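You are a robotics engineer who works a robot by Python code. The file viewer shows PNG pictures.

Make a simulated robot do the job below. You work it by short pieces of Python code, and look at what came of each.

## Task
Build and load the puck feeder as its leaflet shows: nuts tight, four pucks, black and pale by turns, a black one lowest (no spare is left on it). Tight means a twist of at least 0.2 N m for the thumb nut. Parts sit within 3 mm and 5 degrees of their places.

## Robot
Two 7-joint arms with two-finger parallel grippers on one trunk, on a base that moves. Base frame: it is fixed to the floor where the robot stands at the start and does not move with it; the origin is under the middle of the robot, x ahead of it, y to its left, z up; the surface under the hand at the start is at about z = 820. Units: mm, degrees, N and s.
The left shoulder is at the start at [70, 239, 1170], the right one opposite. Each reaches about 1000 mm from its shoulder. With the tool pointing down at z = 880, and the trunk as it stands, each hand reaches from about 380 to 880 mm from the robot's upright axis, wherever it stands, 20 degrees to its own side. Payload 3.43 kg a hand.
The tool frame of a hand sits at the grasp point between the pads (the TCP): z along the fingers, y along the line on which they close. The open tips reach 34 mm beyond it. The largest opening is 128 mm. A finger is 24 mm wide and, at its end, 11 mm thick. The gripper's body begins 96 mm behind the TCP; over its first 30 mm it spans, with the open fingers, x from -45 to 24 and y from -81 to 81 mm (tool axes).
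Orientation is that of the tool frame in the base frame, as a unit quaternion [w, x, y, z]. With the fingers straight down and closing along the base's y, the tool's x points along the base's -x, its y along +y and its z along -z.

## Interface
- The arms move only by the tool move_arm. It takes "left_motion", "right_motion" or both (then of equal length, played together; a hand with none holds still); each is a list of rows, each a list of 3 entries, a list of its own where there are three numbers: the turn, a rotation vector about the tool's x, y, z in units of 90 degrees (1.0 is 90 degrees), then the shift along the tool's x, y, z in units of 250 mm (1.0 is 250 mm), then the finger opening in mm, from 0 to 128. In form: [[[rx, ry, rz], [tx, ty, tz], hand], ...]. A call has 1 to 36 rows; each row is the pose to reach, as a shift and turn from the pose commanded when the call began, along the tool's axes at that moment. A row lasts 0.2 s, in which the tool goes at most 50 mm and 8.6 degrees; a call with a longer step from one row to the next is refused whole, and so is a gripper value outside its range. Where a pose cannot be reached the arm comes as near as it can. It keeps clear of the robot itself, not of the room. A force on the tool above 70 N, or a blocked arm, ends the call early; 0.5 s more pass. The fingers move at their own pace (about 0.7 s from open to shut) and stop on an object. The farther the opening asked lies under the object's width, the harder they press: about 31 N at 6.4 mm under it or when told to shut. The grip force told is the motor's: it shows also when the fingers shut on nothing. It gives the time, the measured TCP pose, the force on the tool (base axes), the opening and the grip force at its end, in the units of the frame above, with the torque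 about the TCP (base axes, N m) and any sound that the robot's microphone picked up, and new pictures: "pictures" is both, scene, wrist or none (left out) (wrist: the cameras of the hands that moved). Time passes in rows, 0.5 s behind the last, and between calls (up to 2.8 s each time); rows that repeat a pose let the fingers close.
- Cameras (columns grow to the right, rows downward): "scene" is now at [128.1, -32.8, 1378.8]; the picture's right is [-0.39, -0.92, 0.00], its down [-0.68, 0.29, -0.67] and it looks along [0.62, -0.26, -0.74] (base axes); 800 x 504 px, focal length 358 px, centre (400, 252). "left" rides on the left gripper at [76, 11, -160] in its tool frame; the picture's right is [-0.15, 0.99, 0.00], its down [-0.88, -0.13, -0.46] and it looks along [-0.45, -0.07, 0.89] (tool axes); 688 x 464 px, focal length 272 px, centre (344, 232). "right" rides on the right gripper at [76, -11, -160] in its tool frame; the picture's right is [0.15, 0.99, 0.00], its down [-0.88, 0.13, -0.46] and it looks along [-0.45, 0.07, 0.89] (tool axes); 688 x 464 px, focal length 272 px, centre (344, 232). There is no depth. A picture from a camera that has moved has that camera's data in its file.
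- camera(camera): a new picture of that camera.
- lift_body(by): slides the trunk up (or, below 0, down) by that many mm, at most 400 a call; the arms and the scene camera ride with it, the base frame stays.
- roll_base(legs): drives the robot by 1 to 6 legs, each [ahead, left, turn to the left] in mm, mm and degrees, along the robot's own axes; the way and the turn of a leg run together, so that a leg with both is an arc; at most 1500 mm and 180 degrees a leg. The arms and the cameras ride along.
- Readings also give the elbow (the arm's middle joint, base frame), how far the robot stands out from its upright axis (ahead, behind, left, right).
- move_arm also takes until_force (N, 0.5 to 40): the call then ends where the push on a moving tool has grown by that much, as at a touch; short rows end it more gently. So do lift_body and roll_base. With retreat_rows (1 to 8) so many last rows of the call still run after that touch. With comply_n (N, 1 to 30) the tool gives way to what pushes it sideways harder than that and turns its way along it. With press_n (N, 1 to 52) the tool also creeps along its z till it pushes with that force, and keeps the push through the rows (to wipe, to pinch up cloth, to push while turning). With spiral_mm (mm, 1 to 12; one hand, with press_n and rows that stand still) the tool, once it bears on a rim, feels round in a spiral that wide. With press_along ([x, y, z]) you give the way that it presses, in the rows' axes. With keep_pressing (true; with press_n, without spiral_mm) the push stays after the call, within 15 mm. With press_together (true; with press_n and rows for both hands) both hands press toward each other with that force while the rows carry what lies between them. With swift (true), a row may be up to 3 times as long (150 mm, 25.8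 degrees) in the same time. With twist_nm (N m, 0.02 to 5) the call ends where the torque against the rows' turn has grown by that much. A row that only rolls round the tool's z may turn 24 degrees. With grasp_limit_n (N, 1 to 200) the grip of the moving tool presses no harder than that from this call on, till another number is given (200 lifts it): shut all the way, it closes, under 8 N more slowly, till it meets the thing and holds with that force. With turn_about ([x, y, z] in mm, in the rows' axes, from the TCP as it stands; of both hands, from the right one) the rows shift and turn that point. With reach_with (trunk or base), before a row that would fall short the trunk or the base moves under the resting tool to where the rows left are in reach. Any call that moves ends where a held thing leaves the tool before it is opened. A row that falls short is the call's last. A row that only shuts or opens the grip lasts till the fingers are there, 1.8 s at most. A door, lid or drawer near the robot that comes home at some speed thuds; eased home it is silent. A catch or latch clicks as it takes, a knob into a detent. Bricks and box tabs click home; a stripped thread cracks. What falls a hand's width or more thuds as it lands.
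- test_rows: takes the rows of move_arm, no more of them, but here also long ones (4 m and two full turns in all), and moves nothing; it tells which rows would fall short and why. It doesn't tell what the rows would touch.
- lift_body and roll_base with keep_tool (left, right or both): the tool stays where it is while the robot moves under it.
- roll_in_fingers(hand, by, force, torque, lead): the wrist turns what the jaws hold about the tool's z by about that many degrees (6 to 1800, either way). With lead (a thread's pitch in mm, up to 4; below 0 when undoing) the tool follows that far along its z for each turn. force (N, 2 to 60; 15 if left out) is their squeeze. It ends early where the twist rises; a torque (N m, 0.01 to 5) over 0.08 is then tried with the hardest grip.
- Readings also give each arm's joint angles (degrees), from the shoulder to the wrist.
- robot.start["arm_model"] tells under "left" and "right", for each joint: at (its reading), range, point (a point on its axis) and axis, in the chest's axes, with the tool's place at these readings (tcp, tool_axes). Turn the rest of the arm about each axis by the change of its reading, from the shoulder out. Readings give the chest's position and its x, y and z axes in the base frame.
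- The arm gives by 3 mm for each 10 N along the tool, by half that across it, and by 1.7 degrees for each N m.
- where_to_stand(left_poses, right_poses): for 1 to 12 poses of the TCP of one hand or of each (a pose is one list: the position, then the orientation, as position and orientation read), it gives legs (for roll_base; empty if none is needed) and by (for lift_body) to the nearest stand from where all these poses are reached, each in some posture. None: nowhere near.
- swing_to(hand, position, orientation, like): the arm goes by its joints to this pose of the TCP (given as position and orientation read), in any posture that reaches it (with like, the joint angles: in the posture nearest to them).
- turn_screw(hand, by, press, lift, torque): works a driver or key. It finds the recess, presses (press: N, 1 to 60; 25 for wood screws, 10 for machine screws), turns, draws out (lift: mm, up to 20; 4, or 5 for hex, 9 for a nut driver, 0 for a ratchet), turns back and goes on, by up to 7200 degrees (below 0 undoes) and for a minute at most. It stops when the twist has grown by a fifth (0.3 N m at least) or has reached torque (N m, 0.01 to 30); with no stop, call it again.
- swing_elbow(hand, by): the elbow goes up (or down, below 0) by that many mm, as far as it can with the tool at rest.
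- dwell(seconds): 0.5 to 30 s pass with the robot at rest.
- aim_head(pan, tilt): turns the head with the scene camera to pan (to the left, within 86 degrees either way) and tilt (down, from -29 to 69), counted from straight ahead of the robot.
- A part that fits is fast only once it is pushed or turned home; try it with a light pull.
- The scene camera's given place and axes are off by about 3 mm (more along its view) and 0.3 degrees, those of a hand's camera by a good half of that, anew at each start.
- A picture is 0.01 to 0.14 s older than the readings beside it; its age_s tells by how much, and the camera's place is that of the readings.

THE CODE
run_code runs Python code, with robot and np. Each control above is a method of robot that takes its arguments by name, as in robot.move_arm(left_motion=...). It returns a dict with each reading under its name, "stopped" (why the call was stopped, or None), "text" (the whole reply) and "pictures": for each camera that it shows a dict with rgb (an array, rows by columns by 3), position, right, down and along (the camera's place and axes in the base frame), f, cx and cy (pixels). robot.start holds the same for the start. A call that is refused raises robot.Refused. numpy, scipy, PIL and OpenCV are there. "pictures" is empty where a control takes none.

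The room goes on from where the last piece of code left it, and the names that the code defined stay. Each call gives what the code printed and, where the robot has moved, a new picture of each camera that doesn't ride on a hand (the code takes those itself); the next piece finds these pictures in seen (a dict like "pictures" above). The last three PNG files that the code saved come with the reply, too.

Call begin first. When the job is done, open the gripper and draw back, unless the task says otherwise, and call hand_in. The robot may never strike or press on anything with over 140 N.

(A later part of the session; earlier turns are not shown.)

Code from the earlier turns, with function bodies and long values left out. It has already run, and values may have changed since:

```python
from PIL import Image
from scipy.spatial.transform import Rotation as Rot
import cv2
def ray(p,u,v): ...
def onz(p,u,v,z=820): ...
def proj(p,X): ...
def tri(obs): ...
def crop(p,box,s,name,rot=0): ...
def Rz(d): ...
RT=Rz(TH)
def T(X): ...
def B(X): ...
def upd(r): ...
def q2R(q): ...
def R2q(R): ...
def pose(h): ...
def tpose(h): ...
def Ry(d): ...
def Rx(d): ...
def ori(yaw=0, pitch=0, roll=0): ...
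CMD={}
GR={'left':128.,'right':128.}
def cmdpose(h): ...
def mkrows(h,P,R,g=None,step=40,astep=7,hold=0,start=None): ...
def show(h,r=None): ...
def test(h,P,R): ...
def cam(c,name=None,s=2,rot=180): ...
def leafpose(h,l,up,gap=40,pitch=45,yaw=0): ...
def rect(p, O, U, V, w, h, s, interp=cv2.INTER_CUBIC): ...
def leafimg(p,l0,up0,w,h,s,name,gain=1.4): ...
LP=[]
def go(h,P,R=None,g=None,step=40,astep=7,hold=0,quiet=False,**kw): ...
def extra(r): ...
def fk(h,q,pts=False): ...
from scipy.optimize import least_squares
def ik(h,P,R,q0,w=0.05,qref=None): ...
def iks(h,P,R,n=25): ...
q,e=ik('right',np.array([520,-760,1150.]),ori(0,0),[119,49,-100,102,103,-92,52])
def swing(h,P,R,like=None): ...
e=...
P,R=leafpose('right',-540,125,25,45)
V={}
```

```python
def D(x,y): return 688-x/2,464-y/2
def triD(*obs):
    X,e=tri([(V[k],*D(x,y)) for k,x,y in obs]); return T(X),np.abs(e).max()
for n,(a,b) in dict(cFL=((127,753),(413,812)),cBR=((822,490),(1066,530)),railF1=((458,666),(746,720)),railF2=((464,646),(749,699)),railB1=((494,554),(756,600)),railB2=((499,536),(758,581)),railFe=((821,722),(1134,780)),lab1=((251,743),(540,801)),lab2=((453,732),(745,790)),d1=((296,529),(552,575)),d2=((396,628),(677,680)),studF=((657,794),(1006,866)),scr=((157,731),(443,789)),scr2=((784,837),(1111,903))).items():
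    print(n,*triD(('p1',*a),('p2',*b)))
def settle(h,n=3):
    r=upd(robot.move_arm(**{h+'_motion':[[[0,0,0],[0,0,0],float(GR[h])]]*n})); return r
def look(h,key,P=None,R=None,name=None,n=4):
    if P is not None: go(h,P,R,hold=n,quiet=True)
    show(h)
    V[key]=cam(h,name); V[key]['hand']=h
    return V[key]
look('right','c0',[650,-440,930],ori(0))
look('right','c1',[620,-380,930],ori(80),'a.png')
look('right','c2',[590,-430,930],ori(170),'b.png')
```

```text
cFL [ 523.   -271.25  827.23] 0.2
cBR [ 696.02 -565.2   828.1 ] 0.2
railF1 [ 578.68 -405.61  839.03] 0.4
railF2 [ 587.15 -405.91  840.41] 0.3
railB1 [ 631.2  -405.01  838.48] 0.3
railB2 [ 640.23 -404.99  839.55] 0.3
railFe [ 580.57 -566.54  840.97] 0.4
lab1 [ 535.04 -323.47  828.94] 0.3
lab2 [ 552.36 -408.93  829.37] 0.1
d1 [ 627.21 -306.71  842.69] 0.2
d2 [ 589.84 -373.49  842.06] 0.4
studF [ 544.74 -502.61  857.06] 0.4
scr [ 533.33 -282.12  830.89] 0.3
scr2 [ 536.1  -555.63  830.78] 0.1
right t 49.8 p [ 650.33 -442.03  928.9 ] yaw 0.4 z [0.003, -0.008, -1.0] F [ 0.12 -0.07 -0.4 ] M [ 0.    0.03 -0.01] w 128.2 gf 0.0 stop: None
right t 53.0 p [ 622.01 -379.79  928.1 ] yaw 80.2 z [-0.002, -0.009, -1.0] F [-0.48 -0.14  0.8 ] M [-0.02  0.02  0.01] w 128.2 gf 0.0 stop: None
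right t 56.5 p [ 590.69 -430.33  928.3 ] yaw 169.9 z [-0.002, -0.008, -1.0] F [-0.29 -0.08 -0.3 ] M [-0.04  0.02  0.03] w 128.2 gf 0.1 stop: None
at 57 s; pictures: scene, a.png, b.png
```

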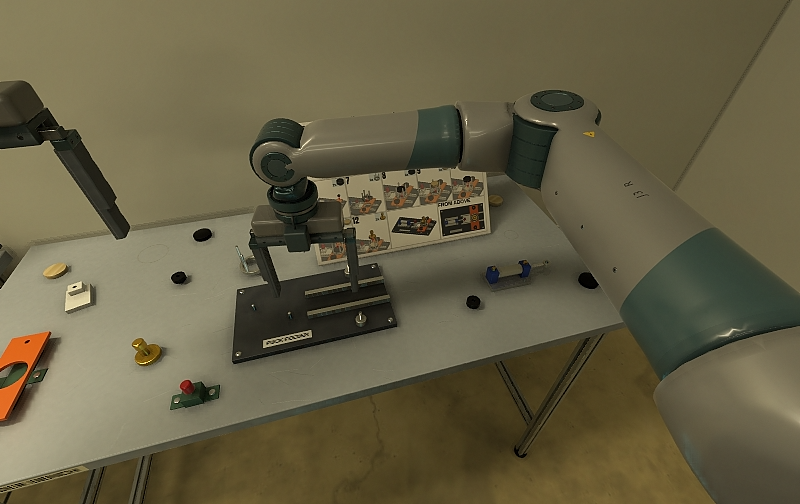

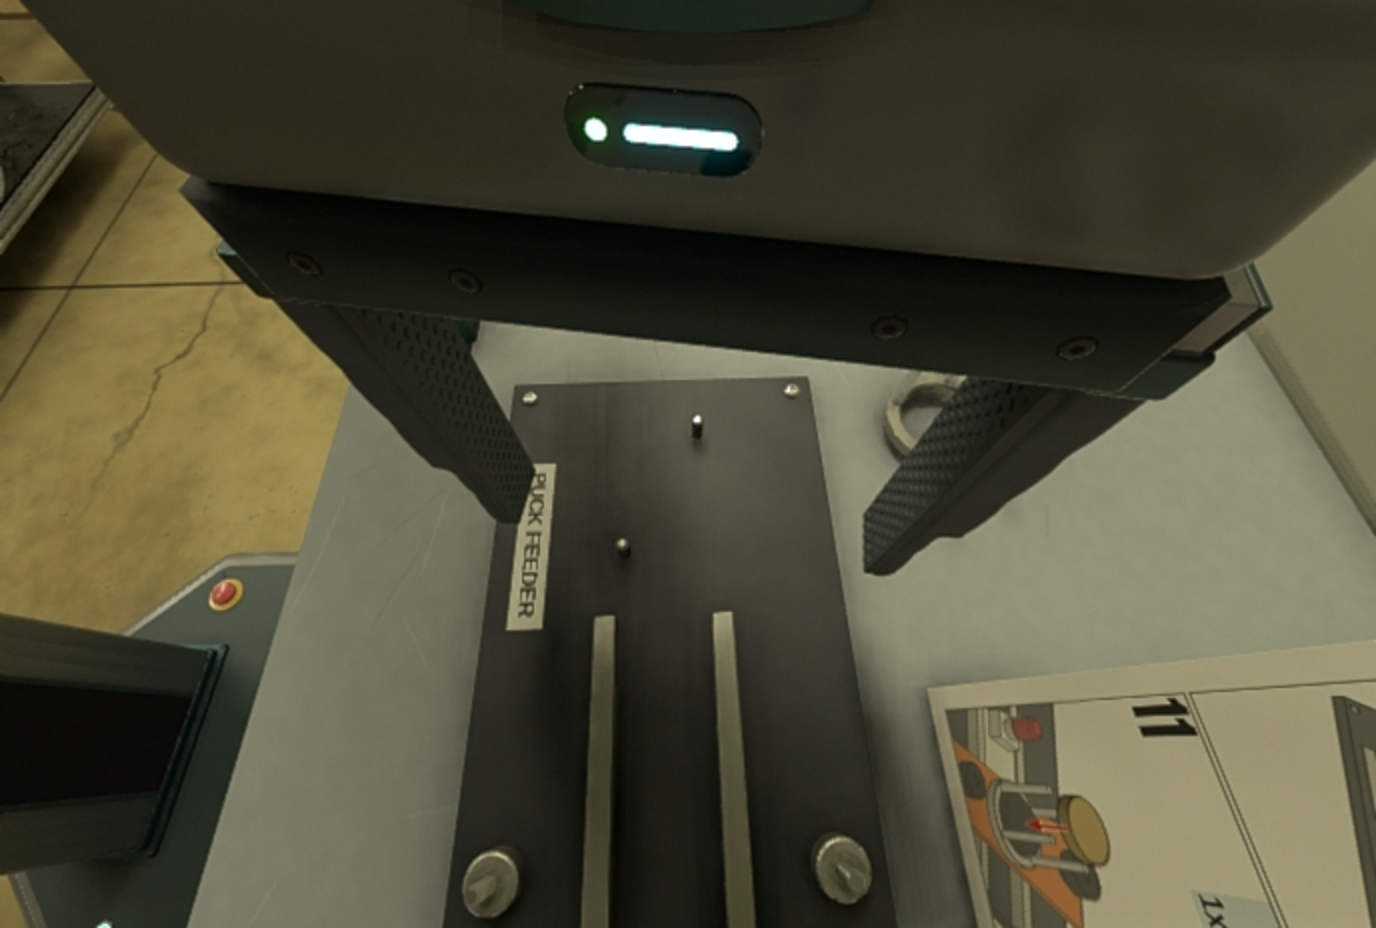

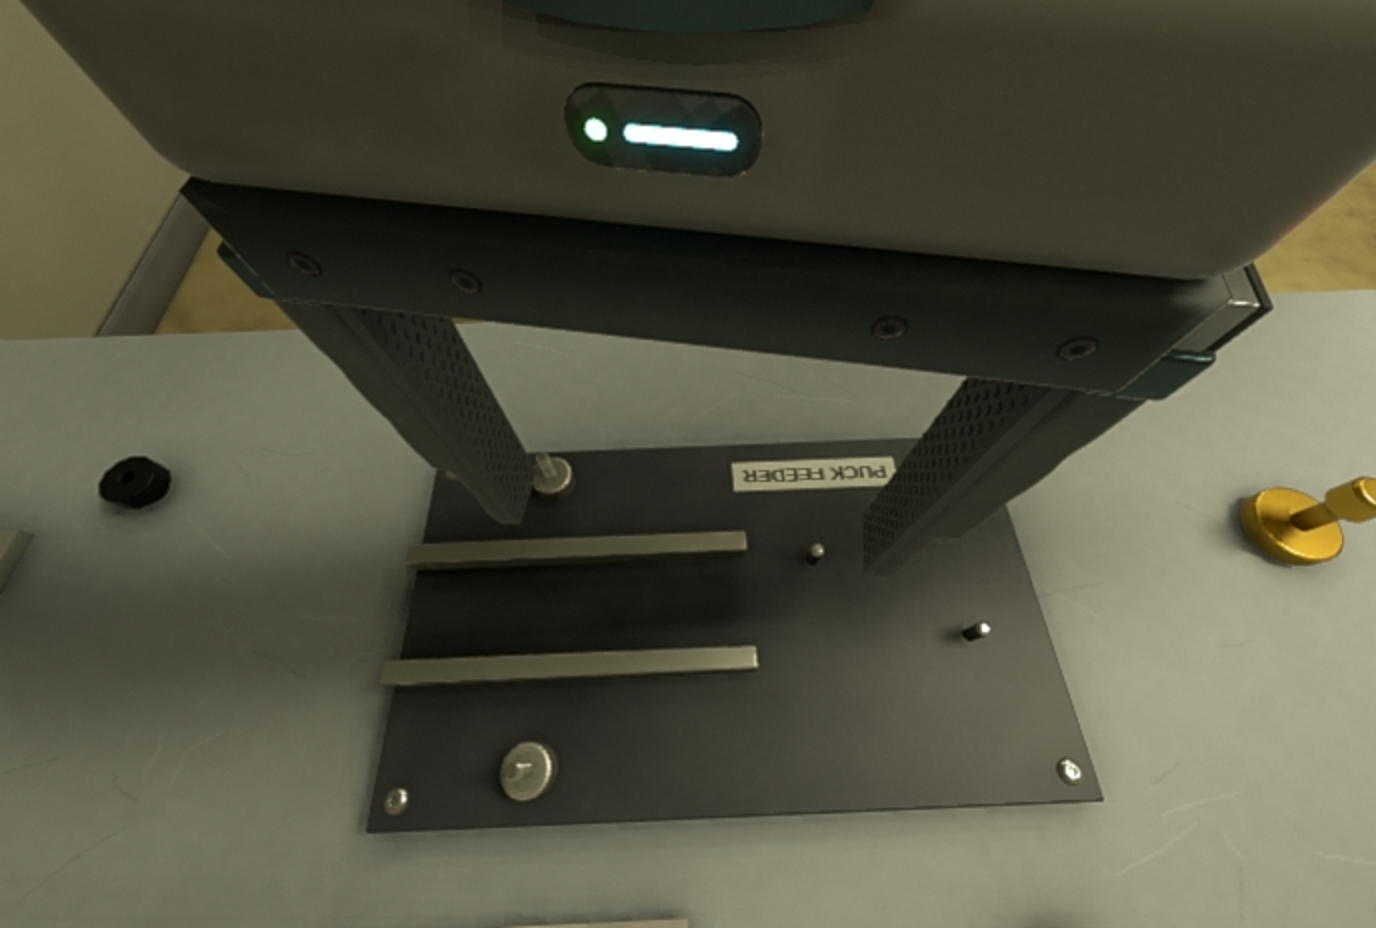

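```python
def sync(h):
    CMD.pop(h,None)
def fine(h,P,R=None,g=None,n=1,**kw):
    if R is None: R=cmdpose(h)[1]
    r=go(h,P,R,g,hold=4,quiet=True,**kw)
    for k in range(n):
        if r['stopped']: break
        sync(h); r=go(h,P,R,hold=3,quiet=True)
    show(h); return r
sync('right')
look('right','c3',[620,-470,930],ori(95))
look('right','c4',[610,-450,930],ori(-85))
look('right','c5',[610,-420,900],ori(0,25))
look('right','c6',[610,-420,910],ori(0,-15))
look('right','c7',[620,-420,1020],ori(0,0))
def camT(p):
    # camera pose in table frame: columns right, down, along
    M=RT.T@np.array([p['right'],p['down'],p['along']]).T
    u,s,vt=np.linalg.svd(M); return T(p['position']),u@vt
CAL={'right':np.zeros(6),'left':np.zeros(6),'scene':np.zeros(6)}
def camC(p,cal=None):
    if cal is None: cal=CAL[p.get('hand','scene')]
    if '_c' not in p: p['_c']=camT(p)
    o,M=p['_c']
    return o+M@cal[:3],M@Rot.from_rotvec(np.radians(cal[3:6])).as_matrix()
def pj(p,X,cal=None):
    o,M=camC(p,cal); d=(np.asarray(X,float)-o)@M
    return np.stack([p['cx']+p['f']*d[...,0]/d[...,2],p['cy']+p['f']*d[...,1]/d[...,2]],-1)
def rayC(p,u,v):
    o,M=camC(p); d=M@np.array([(u-p['cx'])/p['f'],(v-p['cy'])/p['f'],1]); return o,d/np.linalg.norm(d)
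def onzC(p,u,v,z):
    o,d=rayC(p,u,v); return o+d*(z-o[2])/d[2]
V['p1']['hand']=V['p2']['hand']='right'
def top(p,c,z,w=100,h=100,s=8,gain=1.3,grid=10):
    # top view in table frame: up = +a, right = -l ; c = centre (a,l)
    i,j=np.meshgrid(np.arange(int(w*s)),np.arange(int(h*s)))
    X=np.stack([c[0]+h/2-(j+.5)/s,c[1]+w/2-(i+.5)/s,np.full(i.shape,float(z))],-1)
    uv=pj(p,X)-0.5
    im=cv2.remap(p['rgb'],uv[...,0].astype('f4'),uv[...,1].astype('f4'),cv2.INTER_CUBIC)
    im=np.clip(im*gain,0,255).astype('u1').copy()
    if grid:
        for a in np.arange(np.ceil((c[0]-h/2)/grid)*grid,c[0]+h/2,grid):
            y=int((c[0]+h/2-a)*s); cv2.line(im,(0,y),(8,y),(0,255,255),1); cv2.putText(im,'%d'%a,(10,y+4),0,0.35,(0,255,255),1)
            for l in np.arange(np.ceil((c[1]-w/2)/grid)*grid,c[1]+w/2,grid):
                x=int((c[1]+w/2-l)*s); cv2.circle(im,(x,y),1,(255,0,255),-1)
        for l in np.arange(np.ceil((c[1]-w/2)/grid)*grid,c[1]+w/2,grid):
            x=int((c[1]+w/2-l)*s); cv2.line(im,(x,0),(x,8),(0,255,255),1); cv2.putText(im,'%d'%l,(x-14,20),0,0.35,(0,255,255),1)
    return im
def save(ims,name,cols=None):
    if not isinstance(ims,list): ims=[ims]
    cols=cols or len(ims)
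    while len(ims)%cols: ims=ims+[np.zeros_like(ims[0])]
    Image.fromarray(np.vstack([np.hstack(ims[i:i+cols]) for i in range(0,len(ims),cols)])).save(name)
save([top(V[k],(610,-420),839.5,320,200,2.4,grid=20) for k in ['c0','c1','c2','c4','c5','c6']],'a.png',2)
```

```text
right t 59.6 p [ 620.78 -469.83  929.1 ] yaw 95.3 z [-0.002, -0.003, -1.0] F [-0.23  1.18 -0.7 ] M [ 0.02 -0.02  0.  ] w 128.2 gf 0.0 stop: None
   >> right hand out of reach, approached as far as the arm can: row 23 (row 23: joint 7 at its end (1 is at the shoulder); short by 3.0 mm and 8.0 degrees)
right t 64.5 p [ 611.19 -455.39  929.1 ] yaw -112.9 z [0.003, -0.003, -1.0] F [-0.73 -0.73 -0.3 ] M [0.03 0.02 0.01] w 128.2 gf 0.0 stop: None
   >> right hand out of reach, approached as far as the arm can: row 1 (row 1: joint 7 at its end (1 is at the shoulder); short by 3.0 mm and 7.0 degrees)
right t 64.8 p [ 611.24 -455.58  928.8 ] yaw -112.9 z [0.003, -0.003, -1.0] F [-0.44 -0.64  0.3 ] M [-0.    0.01  0.02] w 128.2 gf 0.2 stop: None
   >> right hand out of reach, approached as far as the arm can: row 1 (row 1: joint 7 at its end (1 is at the shoulder); short by 3.0 mm and 7.0 degrees)
right t 65.1 p [ 611.24 -455.58  928.8 ] yaw -113.0 z [0.003, -0.003, -1.0] F [ 0.04 -1.96 -0.1 ] M [0.02 0.03 0.  ] w 128.2 gf 0.1 stop: None
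   >> right hand out of reach, approached as far as the arm can: row 1 (row 1: joint 7 at its end (1 is at the shoulder); short by 6.0 mm and 7.0 degrees)
right t 65.4 p [ 611.24 -455.58  928.8 ] yaw -113.0 z [0.003, -0.003, -1.0] F [-0.05  0.19  0.8 ] M [ 0.01  0.01 -0.01] w 128.2 gf 0.1 stop: None
at 65 s; pictures: scene, a.png
```

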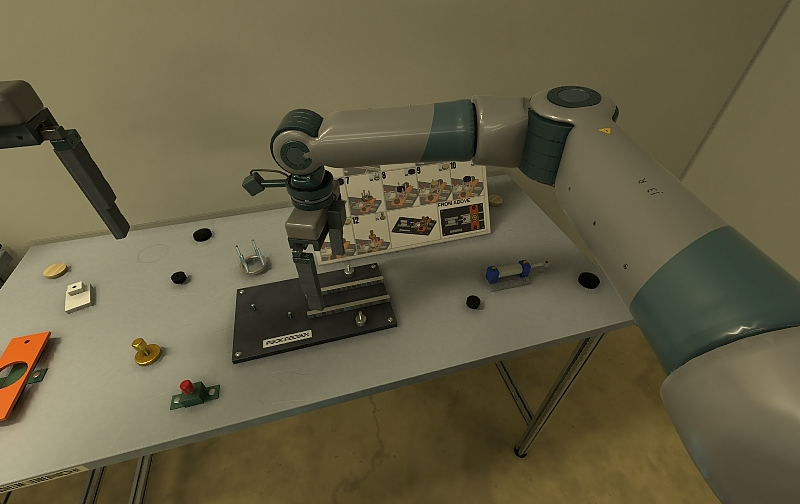

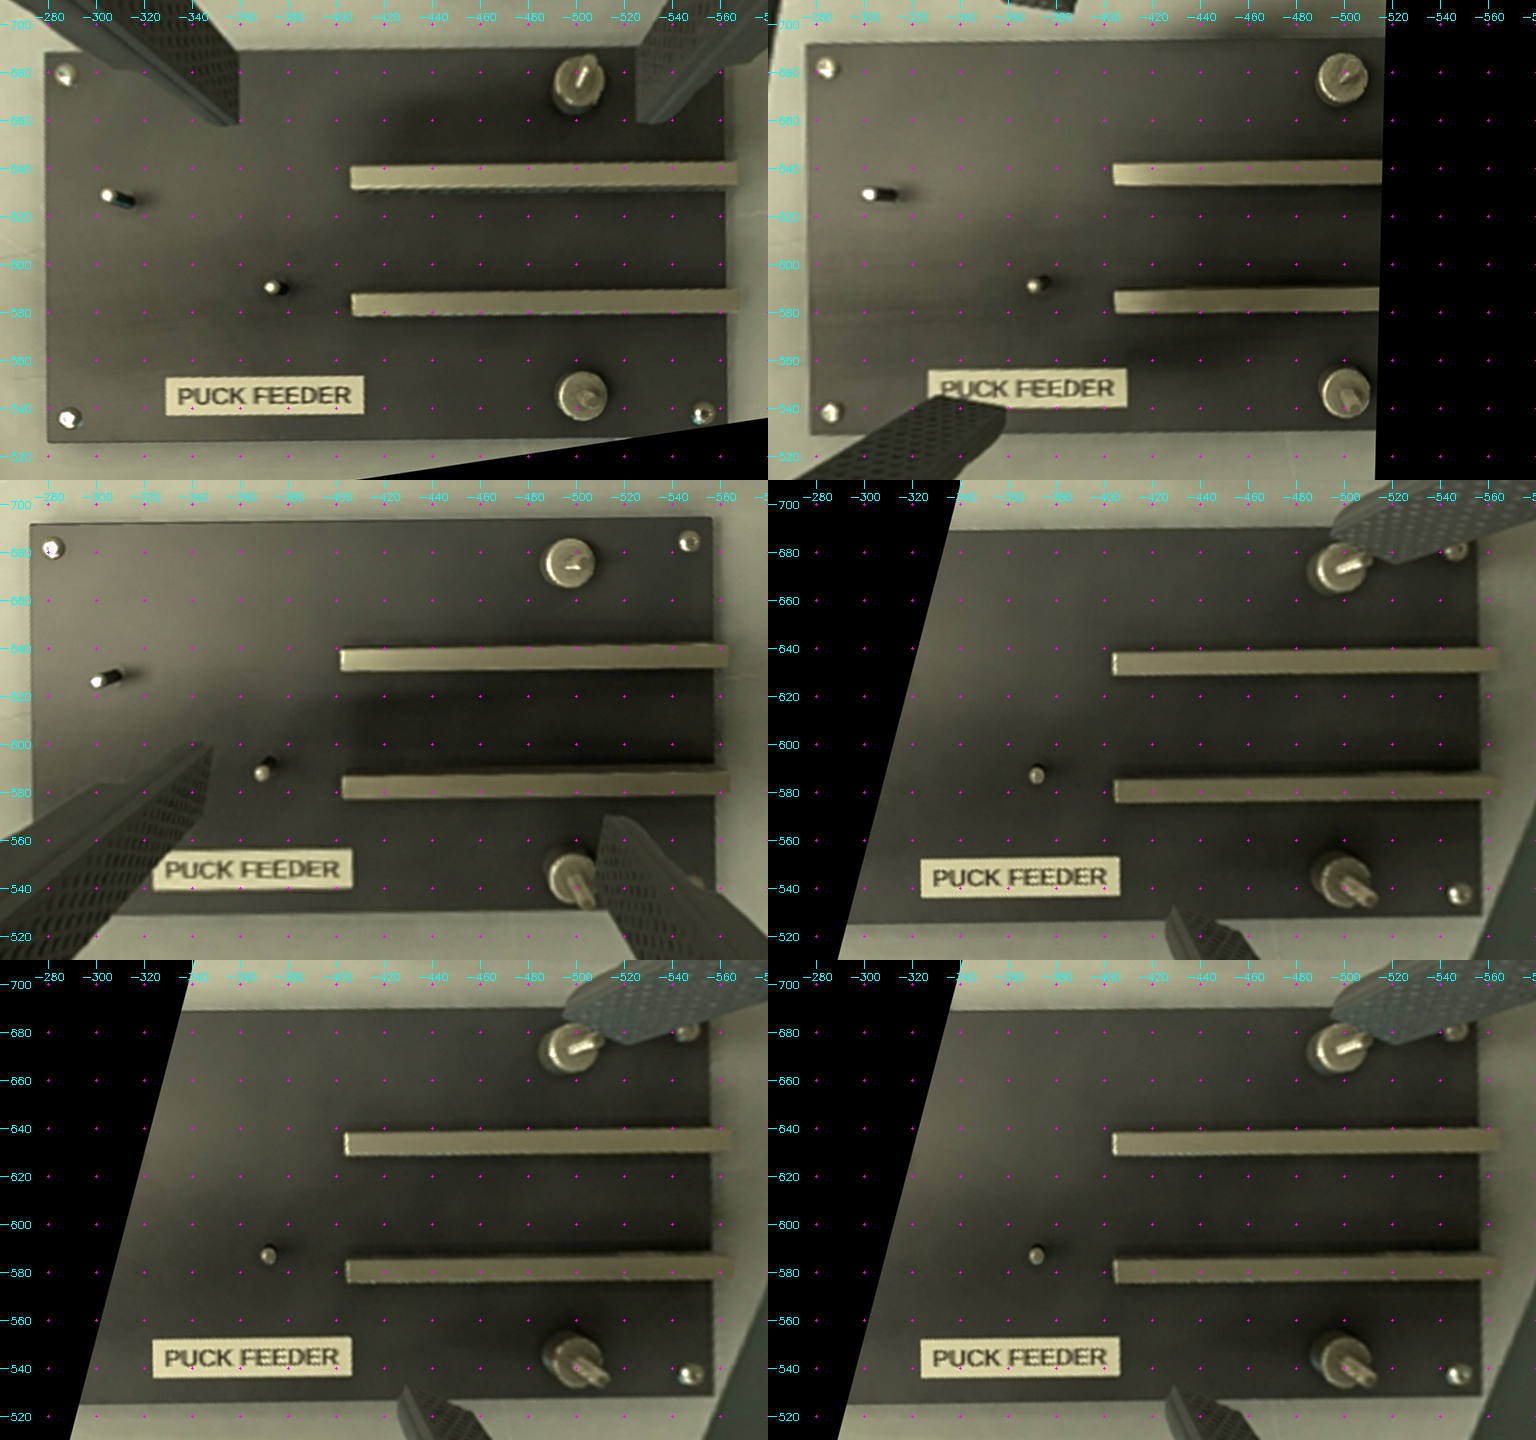

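```python
go('right',[610,-450,935],ori(130),quiet=True)
go('right',[610,-450,935],ori(20),quiet=True); settle('right'); sync('right')
look('right','c5',[610,-420,900],ori(0,25))
look('right','c6',[630,-420,910],ori(0,-15))
look('right','c7',[620,-420,1020],ori(0,0))
look('right','c8',[610,-420,930],ori(-80,0))
look('right','c9',[610,-400,920],ori(0,0,20))
look('right','c10',[610,-440,920],ori(0,0,-20))
save([top(V[k],(610,-420),839.5,320,200,2.4,grid=20) for k in ['c5','c6','c7','c8','c9','c10']],'a.png',2)
```

```text
right t 75.5 p [ 611.76 -420.31  899.8 ] yaw -0.1 z [0.429, 0.002, -0.903] F [-0.12  0.07  0.8 ] M [ 0.01 -0.02  0.01] w 128.2 gf 0.1 stop: None
right t 77.6 p [ 632.18 -419.42  909.3 ] yaw -0.0 z [-0.255, 0.007, -0.967] F [0.04 0.22 0.3 ] M [-0.01  0.01 -0.04] w 128.2 gf 0.0 stop: None
right t 79.1 p [ 621.82 -420.27 1020.2 ] yaw 0.2 z [0.001, 0.004, -1.0] F [ 0.5   0.45 -0.2 ] M [0.   0.   0.01] w 128.2 gf 0.0 stop: None
right t 82.4 p [ 611.35 -419.6   929.3 ] yaw -80.0 z [-0.002, 0.004, -1.0] F [ 0.19  0.78 -0.1 ] M [ 0.   -0.01  0.  ] w 128.2 gf 0.1 stop: None
right t 85.7 p [ 611.12 -399.71  920.8 ] yaw 0.1 z [0.001, 0.348, -0.938] F [-0.28 -0.49 -0.7 ] M [ 0.01 -0.02 -0.03] w 128.2 gf 0.0 stop: None
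right t 87.8 p [ 611.02 -439.75  920.6 ] yaw 0.1 z [0.003, -0.336, -0.942] F [-0.64  0.44 -0.8 ] M [ 0.   -0.01  0.02] w 128.2 gf 0.1 stop: None
at 88 s; pictures: scene, a.png
```

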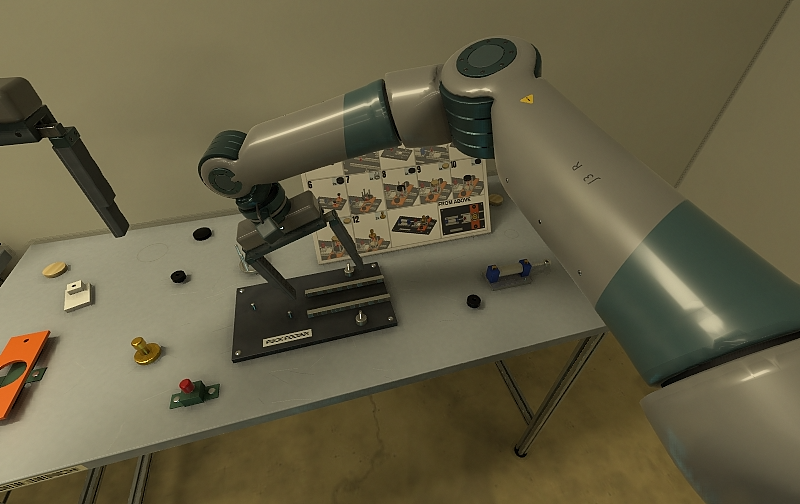

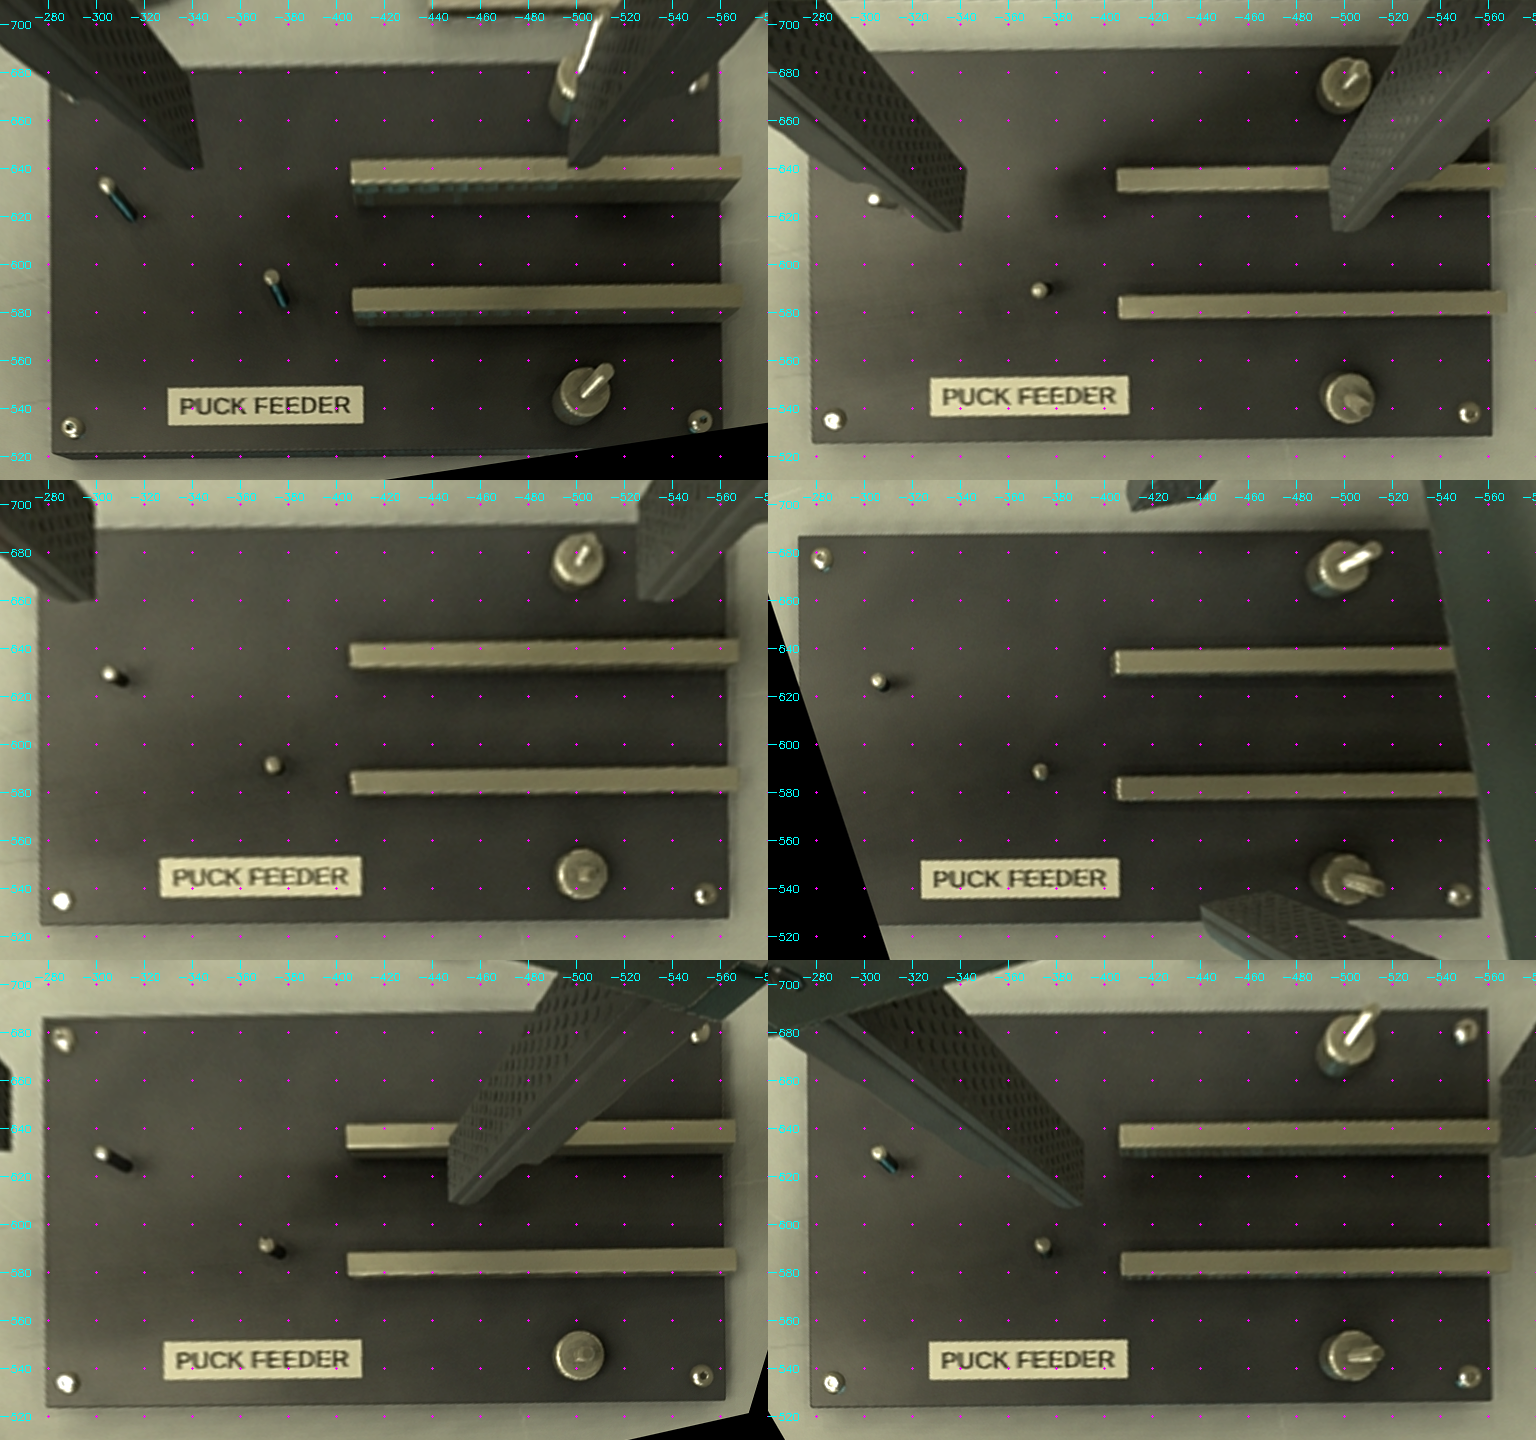

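```python
from scipy.ndimage import map_coordinates, gaussian_filter
def gray(p):
    if '_g' not in p: p['_g']=gaussian_filter(p['rgb'].astype(float).mean(2),0.5)
    return p['_g']
def seg(A,Bp,N,n,pol):
    t=np.linspace(0.08,0.92,n)[:,None]
    A=np.array(A,float);Bp=np.array(Bp,float)
    X=A+(Bp-A)*t; Tn=np.tile((Bp-A)/np.linalg.norm(Bp-A),(n,1))
    return X,Tn,np.tile(np.array(N,float),(n,1)),np.full(n,pol)
def rectedges(u0,u1,v0,v1,z,pol,nu=10,nv=3,sides='NSWE'):
    out=[]
    if 'S' in sides: out.append(seg([u0,v0,z],[u1,v0,z],[0,-1,0],nu,pol))
    if 'N' in sides: out.append(seg([u0,v1,z],[u1,v1,z],[0,1,0],nu,pol))
    if 'W' in sides: out.append(seg([u0,v0,z],[u0,v1,z],[-1,0,0],nv,pol))
    if 'E' in sides: out.append(seg([u1,v0,z],[u1,v1,z],[1,0,0],nv,pol))
    return out
def circ(u,v,z,r,pol,n=24):
    a=np.arange(n)*2*np.pi/n; N=np.c_[np.cos(a),np.sin(a),0*a]
    return [(np.array([u,v,z])+r*N,np.c_[-np.sin(a),np.cos(a),0*a],N,np.full(n,pol))]
def place(es,a,l,yaw):
    # local u,v -> table frame; yaw 0: u=-l, v=+a
    R=Rz(yaw-90); X,Tn,N,pol=[np.concatenate([e[i] for e in es]) for i in range(4)]
    return X@R.T+[a,l,0],Tn@R.T,N@R.T,pol
def findedges(p,E,rng_=5,thr=4,cal=None,g=None):
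    X,Tn,N,pol=E; g=gray(p) if g is None else g
    x=pj(p,X,cal); t=pj(p,X+Tn*.5,cal)-x; t/=np.linalg.norm(t,axis=1)[:,None]
    n=np.c_[t[:,1],-t[:,0]]; n*=np.sign(((pj(p,X+N*.5,cal)-x)*n).sum(1))[:,None]
    s=np.arange(-rng_-1,rng_+1.01,0.25)
    prof=0
    for k in (-1,0,1):
        Q=x[:,None,:]+s[None,:,None]*n[:,None,:]+k*t[:,None,:]-0.5
        prof=prof+map_coordinates(g,[Q[...,1],Q[...,0]],order=3 if False else 1,mode='nearest')/3
    gr=(prof[:,:-4]-prof[:,4:]); gr=np.where(pol[:,None]==0,np.abs(gr),gr*pol[:,None]); ss=s[2:-2]
    k=gr.argmax(1); m=gr.max(1); off=np.zeros(len(k))
    for i in range(len(k)):
        lo,hi=max(0,k[i]-4),min(len(ss),k[i]+5); w=np.clip(gr[i,lo:hi]-0.5*m[i],0,None)
        off[i]=(w*ss[lo:hi]).sum()/max(w.sum(),1e-9)
    H,W=g.shape
    ok=(m>thr)&(k>1)&(k<len(ss)-2)&(x[:,0]>6)&(x[:,0]<W-6)&(x[:,1]>6)&(x[:,1]<H-6)
    return x+off[:,None]*n,n,ok
def fit(model,x0,views,free=None,calh=None,ranges=(5,3,1.5,1.5),thr=5,gfun=None,verbose=True):
    x=dict(x0); free=free or list(x)
    cal=CAL[calh].copy() if calh else None
    for rg in ranges:
        E=model(x); obs=[findedges(p,E,rg,thr,cal if p.get('hand')==calh else None,gfun(p) if gfun else None) for p in views]
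        def f(z):
            xx=dict(x); xx.update(zip(free,z)); c=z[len(free):] if calh else None
            X=model(xx)[0]
            r=[((pj(p,X,c if p.get('hand')==calh else None)-q)*n).sum(1)[ok] for p,(q,n,ok) in zip(views,obs)]
            r.append((z[:len(free)]-np.array([x0[k] for k in free]))*0.02)
            if calh: r.append(c/np.array([2,2,2,.2,.2,.2])*0.3)
            return np.concatenate(r)
        z0=np.r_[[x[k] for k in free],cal if calh else []]
        s=least_squares(f,z0,loss='cauchy',f_scale=0.3 if rg<3 else 0.7)
        x.update(zip(free,s.x))
        if calh: cal=s.x[len(free):]
    if verbose: print({k:round(float(v),2) for k,v in x.items()},'n',len(s.fun),'med',round(float(np.median(np.abs(s.fun))),3), '' if cal is None else cal)
    return (x,cal) if calh else x
def platemodel(x):
    es=rectedges(0,x['L'],x['g'],x['g']+x['w'],x['zr'],1,14,2,'NSW')+rectedges(0,x['L'],-x['g']-x['w'],-x['g'],x['zr'],1,14,2,'NSW')
    es+=rectedges(x['lu0'],x['lu1'],x['lv0'],x['lv1'],x['zl'],1,10,4)
    es+=rectedges(x['pu0'],x['pu1'],-x['pv'],x['pv'],x['zp'],-1,14,10,'NWE')
    return place(es,x['a'],x['l'],x['yaw'])
PL0=dict(a=608.5,l=-404,yaw=0.7,L=161,g=22,w=9,zr=840,lu0=-82,lu1=3,lv0=-73.5,lv1=-57,zl=829,pu0=-134,pu1=161,pv=85.5,zp=828)
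keys=['c%d'%i for i in range(11)]
PL,c=fit(platemodel,PL0,[V[k] for k in keys],calh='right',ranges=(5,4,3,2,1.5,1.5))
CAL['right']=c
for k in keys: print(k,end=' '); x=fit(platemodel,PL,[V[k]],free=['a','l','yaw'],ranges=(2,1.5),verbose=False); print(np.array([x['a']-PL['a'],x['l']-PL['l'],x['yaw']-PL['yaw']]))
```

```text
{'a': 607.11, 'l': -404.48, 'yaw': 0.23, 'L': 165.48, 'g': 19.62, 'w': 9.61, 'zr': 844.0, 'lu0': -83.51, 'lu1': 2.74, 'lv0': -71.69, 'lv1': -55.17, 'zl': 832.37, 'pu0': -136.51, 'pu1': 161.28, 'pv': 87.59, 'zp': 830.57} n 960 med 0.202 [ 0.44  2.38 -2.52  0.27  0.16  0.45]
c0 [ 0.07 -0.09 -0.02]
c1 [ 0.01 -0.19 -0.05]
c2 [ 0.06  0.26 -0.02]
c3 [-0.25 -0.81 -0.09]
c4 [-0.31  0.36  0.14]
c5 [-0.05 -0.76 -0.01]
c6 [-0.23  0.02  0.07]
c7 [ 0.16  0.14 -0.04]
c8 [ 0.21 -0.38  0.  ]
c9 [-0.16  0.17  0.18]
c10 [ 0.4  -0.09 -0.11]
at 88 s; pictures: none, as the robot has not moved
```

```python
def over(p,E,c=None,size=(400,260),s=2,gain=1.3,rot=True,pts=None):
    X=E[0] if isinstance(E,tuple) else np.array(E,float)
    uv=pj(p,X)
    cc=uv.mean(0) if c is None else pj(p,c)
    x0,y0=int(cc[0]-size[0]/2),int(cc[1]-size[1]/2)
    im=np.array(Image.fromarray(p['rgb']).crop((x0,y0,x0+size[0],y0+size[1])).resize((size[0]*s,size[1]*s),Image.BICUBIC))
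    im=np.clip(im*gain,0,255).astype('u1').copy()
    for u,v in uv:
        cv2.circle(im,(int(round(((u-x0)*s-.5)*16)),int(round(((v-y0)*s-.5)*16))),16,(255,0,255),-1,cv2.LINE_AA,4)
    return np.ascontiguousarray(im[::-1,::-1]) if rot and p.get('hand') in ('left','right') else im
save([over(V[k],platemodel(PL)) for k in ['c0','c2','c5','c8']],'a.png',2)
```

```text
at 88 s; pictures: a.png
```

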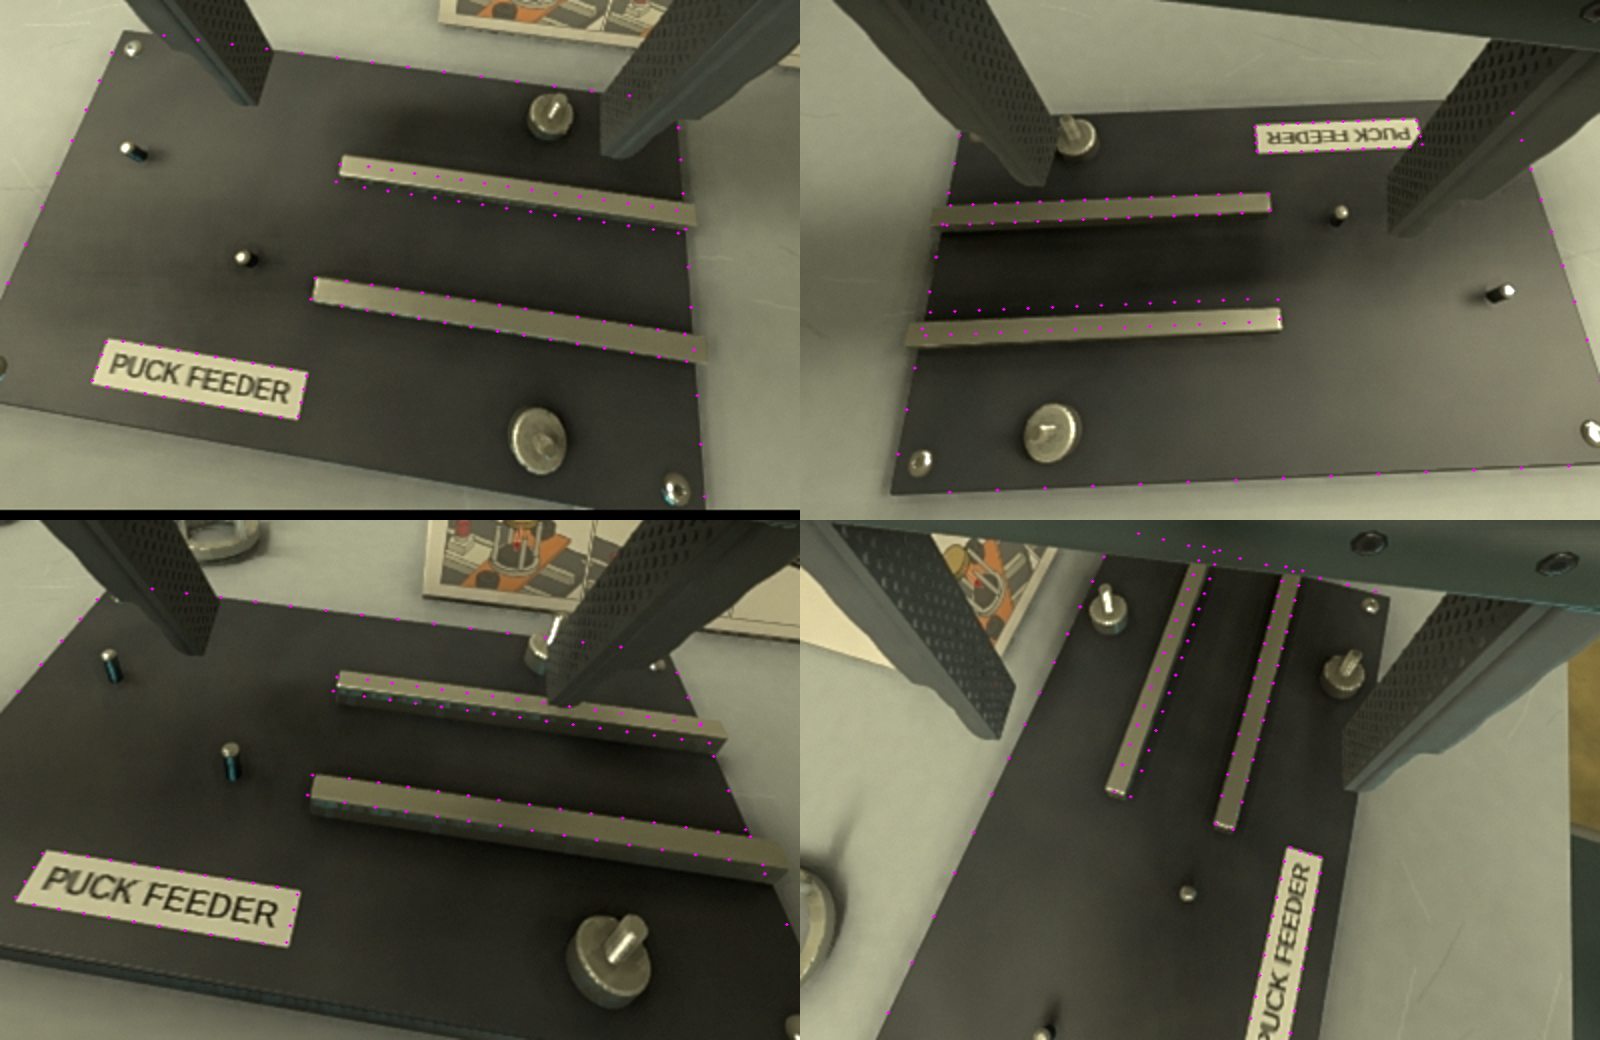

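```python
PL1=dict(PL); PL1.update(a=609.3,g=22,w=9.3,yaw=0.6,lv0=-74,lv1=-57.5,pv=85.5,L=161,zr=843)
PL,c=fit(platemodel,PL1,[V[k] for k in keys],free=[k for k in PL1 if k!='L'],calh='right',ranges=(3,3,2,1.5,1.5))
CAL['right']=c
for k in keys: print(k,end=' '); x=fit(platemodel,PL,[V[k]],free=['a','l','yaw'],ranges=(2,1.5),verbose=False); print(np.array([x['a']-PL['a'],x['l']-PL['l'],x['yaw']-PL['yaw']]))
save([over(V[k],platemodel(PL)) for k in ['c0','c2','c5','c8']],'a.png',2)
```

```text
{'a': 609.0, 'l': -404.45, 'yaw': 0.29, 'L': 161.0, 'g': 21.55, 'w': 9.59, 'zr': 844.0, 'lu0': -83.46, 'lu1': 2.7, 'lv0': -73.51, 'lv1': -57.01, 'zl': 832.43, 'pu0': -136.46, 'pu1': 161.21, 'pv': 85.69, 'zp': 830.52} n 1193 med 0.199 [ 0.48  2.45 -2.33  0.3   0.17  0.43]
c0 [ 0.08 -0.08 -0.01]
c1 [ 0.02 -0.26 -0.04]
c2 [ 0.08  0.21 -0.01]
c3 [-0.28 -0.95 -0.1 ]
c4 [-0.28  0.3   0.11]
c5 [-0.06 -0.77 -0.02]
c6 [-0.23  0.03  0.06]
c7 [ 0.13  0.18 -0.04]
c8 [ 0.2  -0.4  -0.06]
c9 [-0.14  0.18  0.2 ]
c10 [ 0.41 -0.09 -0.09]
at 88 s; pictures: a.png
```

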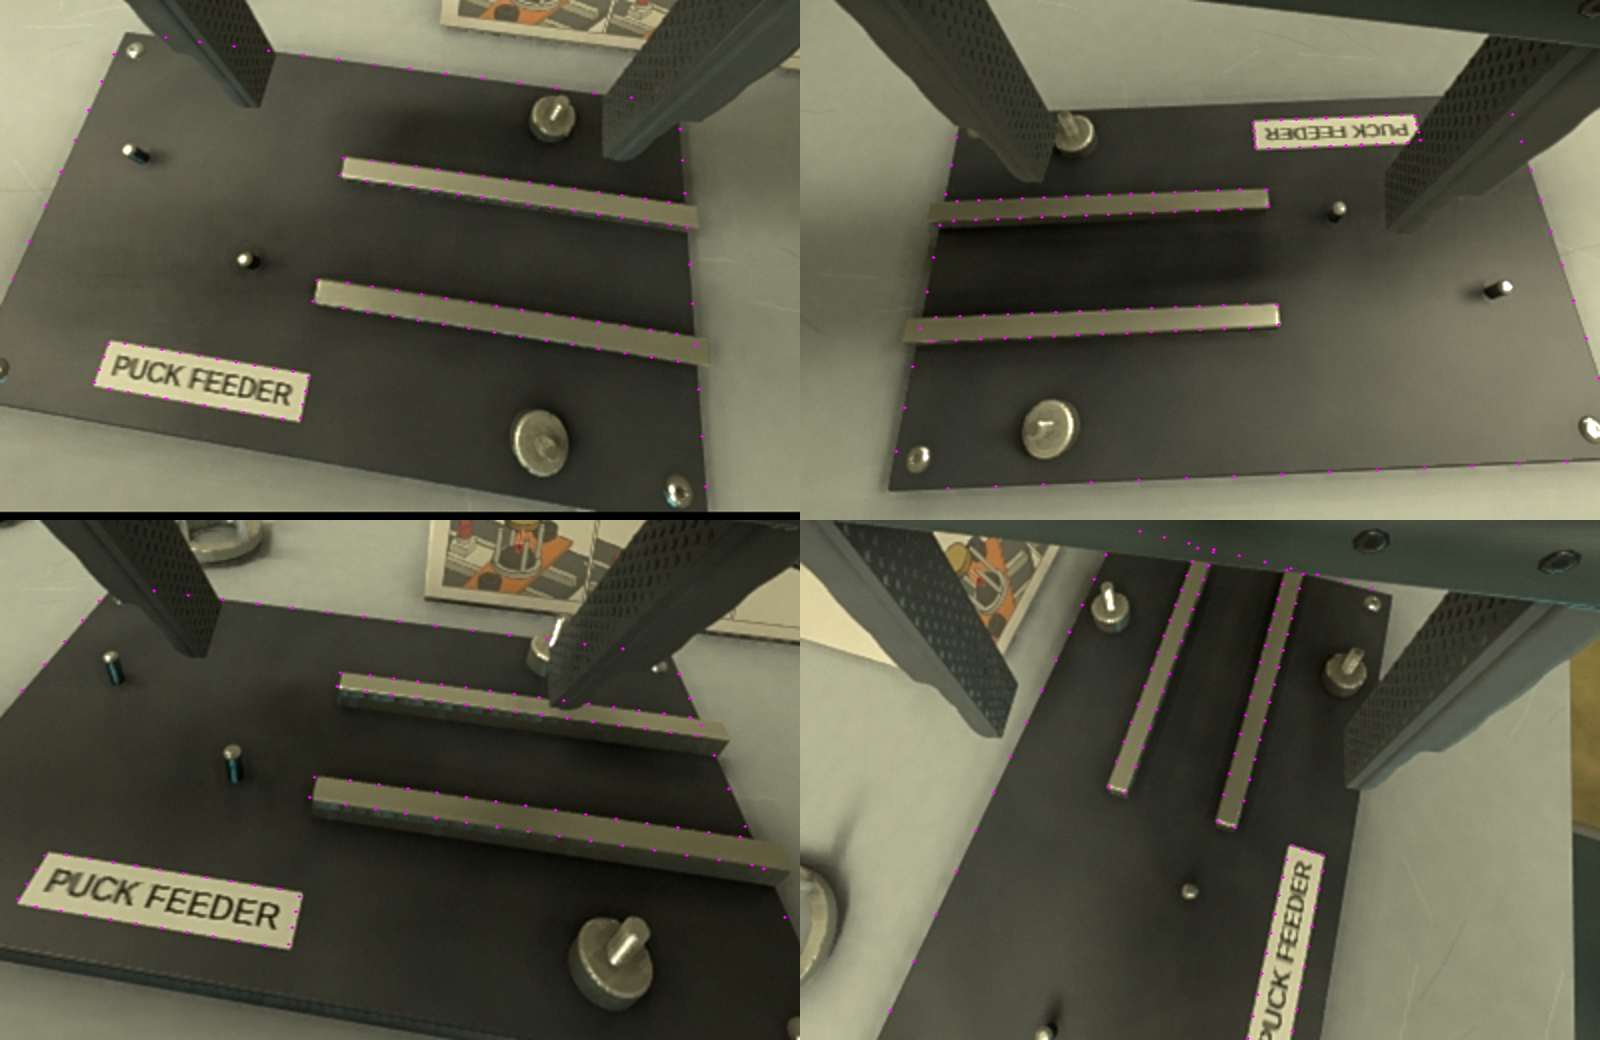

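```python
def PW(u,v,z=0,pl=None):
    pl=pl or PL
    return Rz(pl['yaw']-90)@np.array([u,v,z],float)+[pl['a'],pl['l'],0]
def PI(X,pl=None):
    pl=pl or PL
    return Rz(pl['yaw']-90).T@(np.array(X,float)-[pl['a'],pl['l'],0])
def cmodel(x): return place(circ(x['u'],x['v'],x['z'],x['r'],1,20),PL['a'],PL['l'],PL['yaw'])
vs=[V[k] for k in keys]
F={}
for n,x0 in dict(d1=dict(u=-99,v=19,z=846,r=2.8),d2=dict(u=-31.5,v=-19,z=846,r=2.8),sF=dict(u=95,v=-65,z=845,r=10),sB=dict(u=95,v=65,z=845,r=10)).items():
    print(n,end=' ');F[n]=fit(cmodel,x0,vs,ranges=(2.5,2,1.5,1.5))
ims=[]
for n in F:
    for k in ['c0','c1','c2','c5','c6','c8','c9','c10']:
        ims.append(over(V[k],cmodel(F[n]),size=(40,40),s=5))
save(ims,'a.png',8)
```

```text
d1 {'u': -98.96, 'v': 19.12, 'z': 847.56, 'r': 1.73} n 180 med 0.221 
d2 {'u': -32.03, 'v': -18.76, 'z': 847.02, 'r': 2.67} n 201 med 0.332 
sF {'u': 95.69, 'v': -65.27, 'z': 843.83, 'r': 10.12} n 211 med 0.29 
sB {'u': 95.73, 'v': 65.71, 'z': 842.56, 'r': 10.16} n 188 med 0.193
at 88 s; pictures: a.png
```

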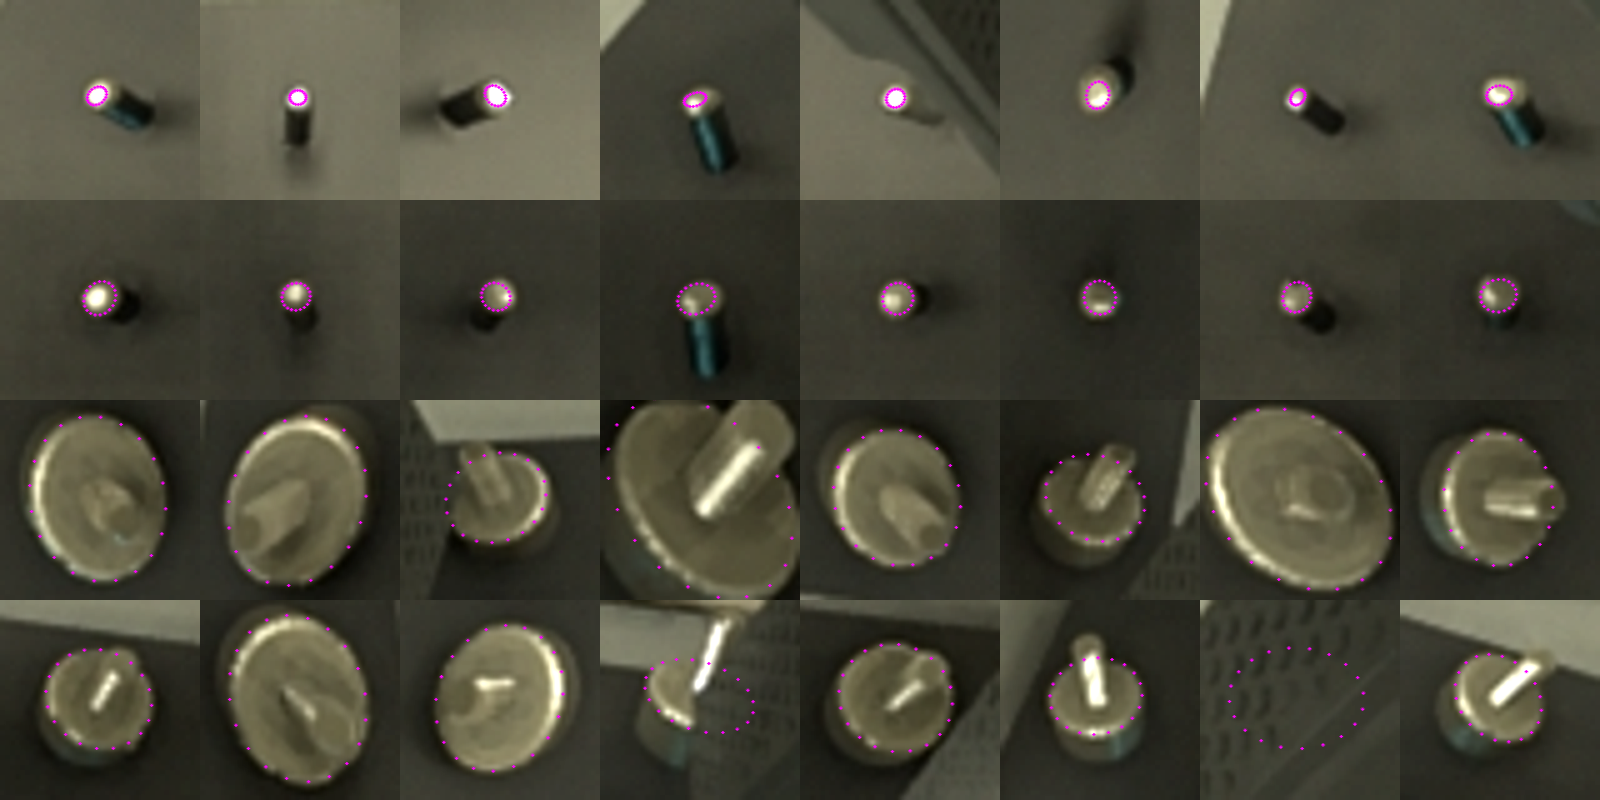

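```python
go('right',[590,-640,960],ori(0),quiet=True)
look('right','y0',[600,-820,935],ori(0),'a.png')
look('right','y1',[585,-790,935],ori(90),'b.png')
look('right','y2',[600,-850,905],ori(0,35),'c.png')
```

```text
right t 92.2 p [ 605.76 -819.63  935.  ] yaw -0.1 z [0.003, 0.005, -1.0] F [-0.08  0.29  1.2 ] M [-0.01  0.03 -0.01] w 128.2 gf 0.0 stop: None
right t 95.6 p [ 587.86 -788.32  933.1 ] yaw 90.1 z [0.001, 0.004, -1.0] F [-0.34 -0.62 -0.4 ] M [-0.01 -0.01 -0.02] w 128.2 gf 0.0 stop: None
right t 99.3 p [ 603.04 -851.16  903.2 ] yaw 0.3 z [0.578, 0.006, -0.816] F [ 0.27 -0.23 -0.1 ] M [-0.02  0.    0.02] w 128.2 gf 0.0 stop: None
at 99 s; pictures: scene, a.png, b.png, c.png
```

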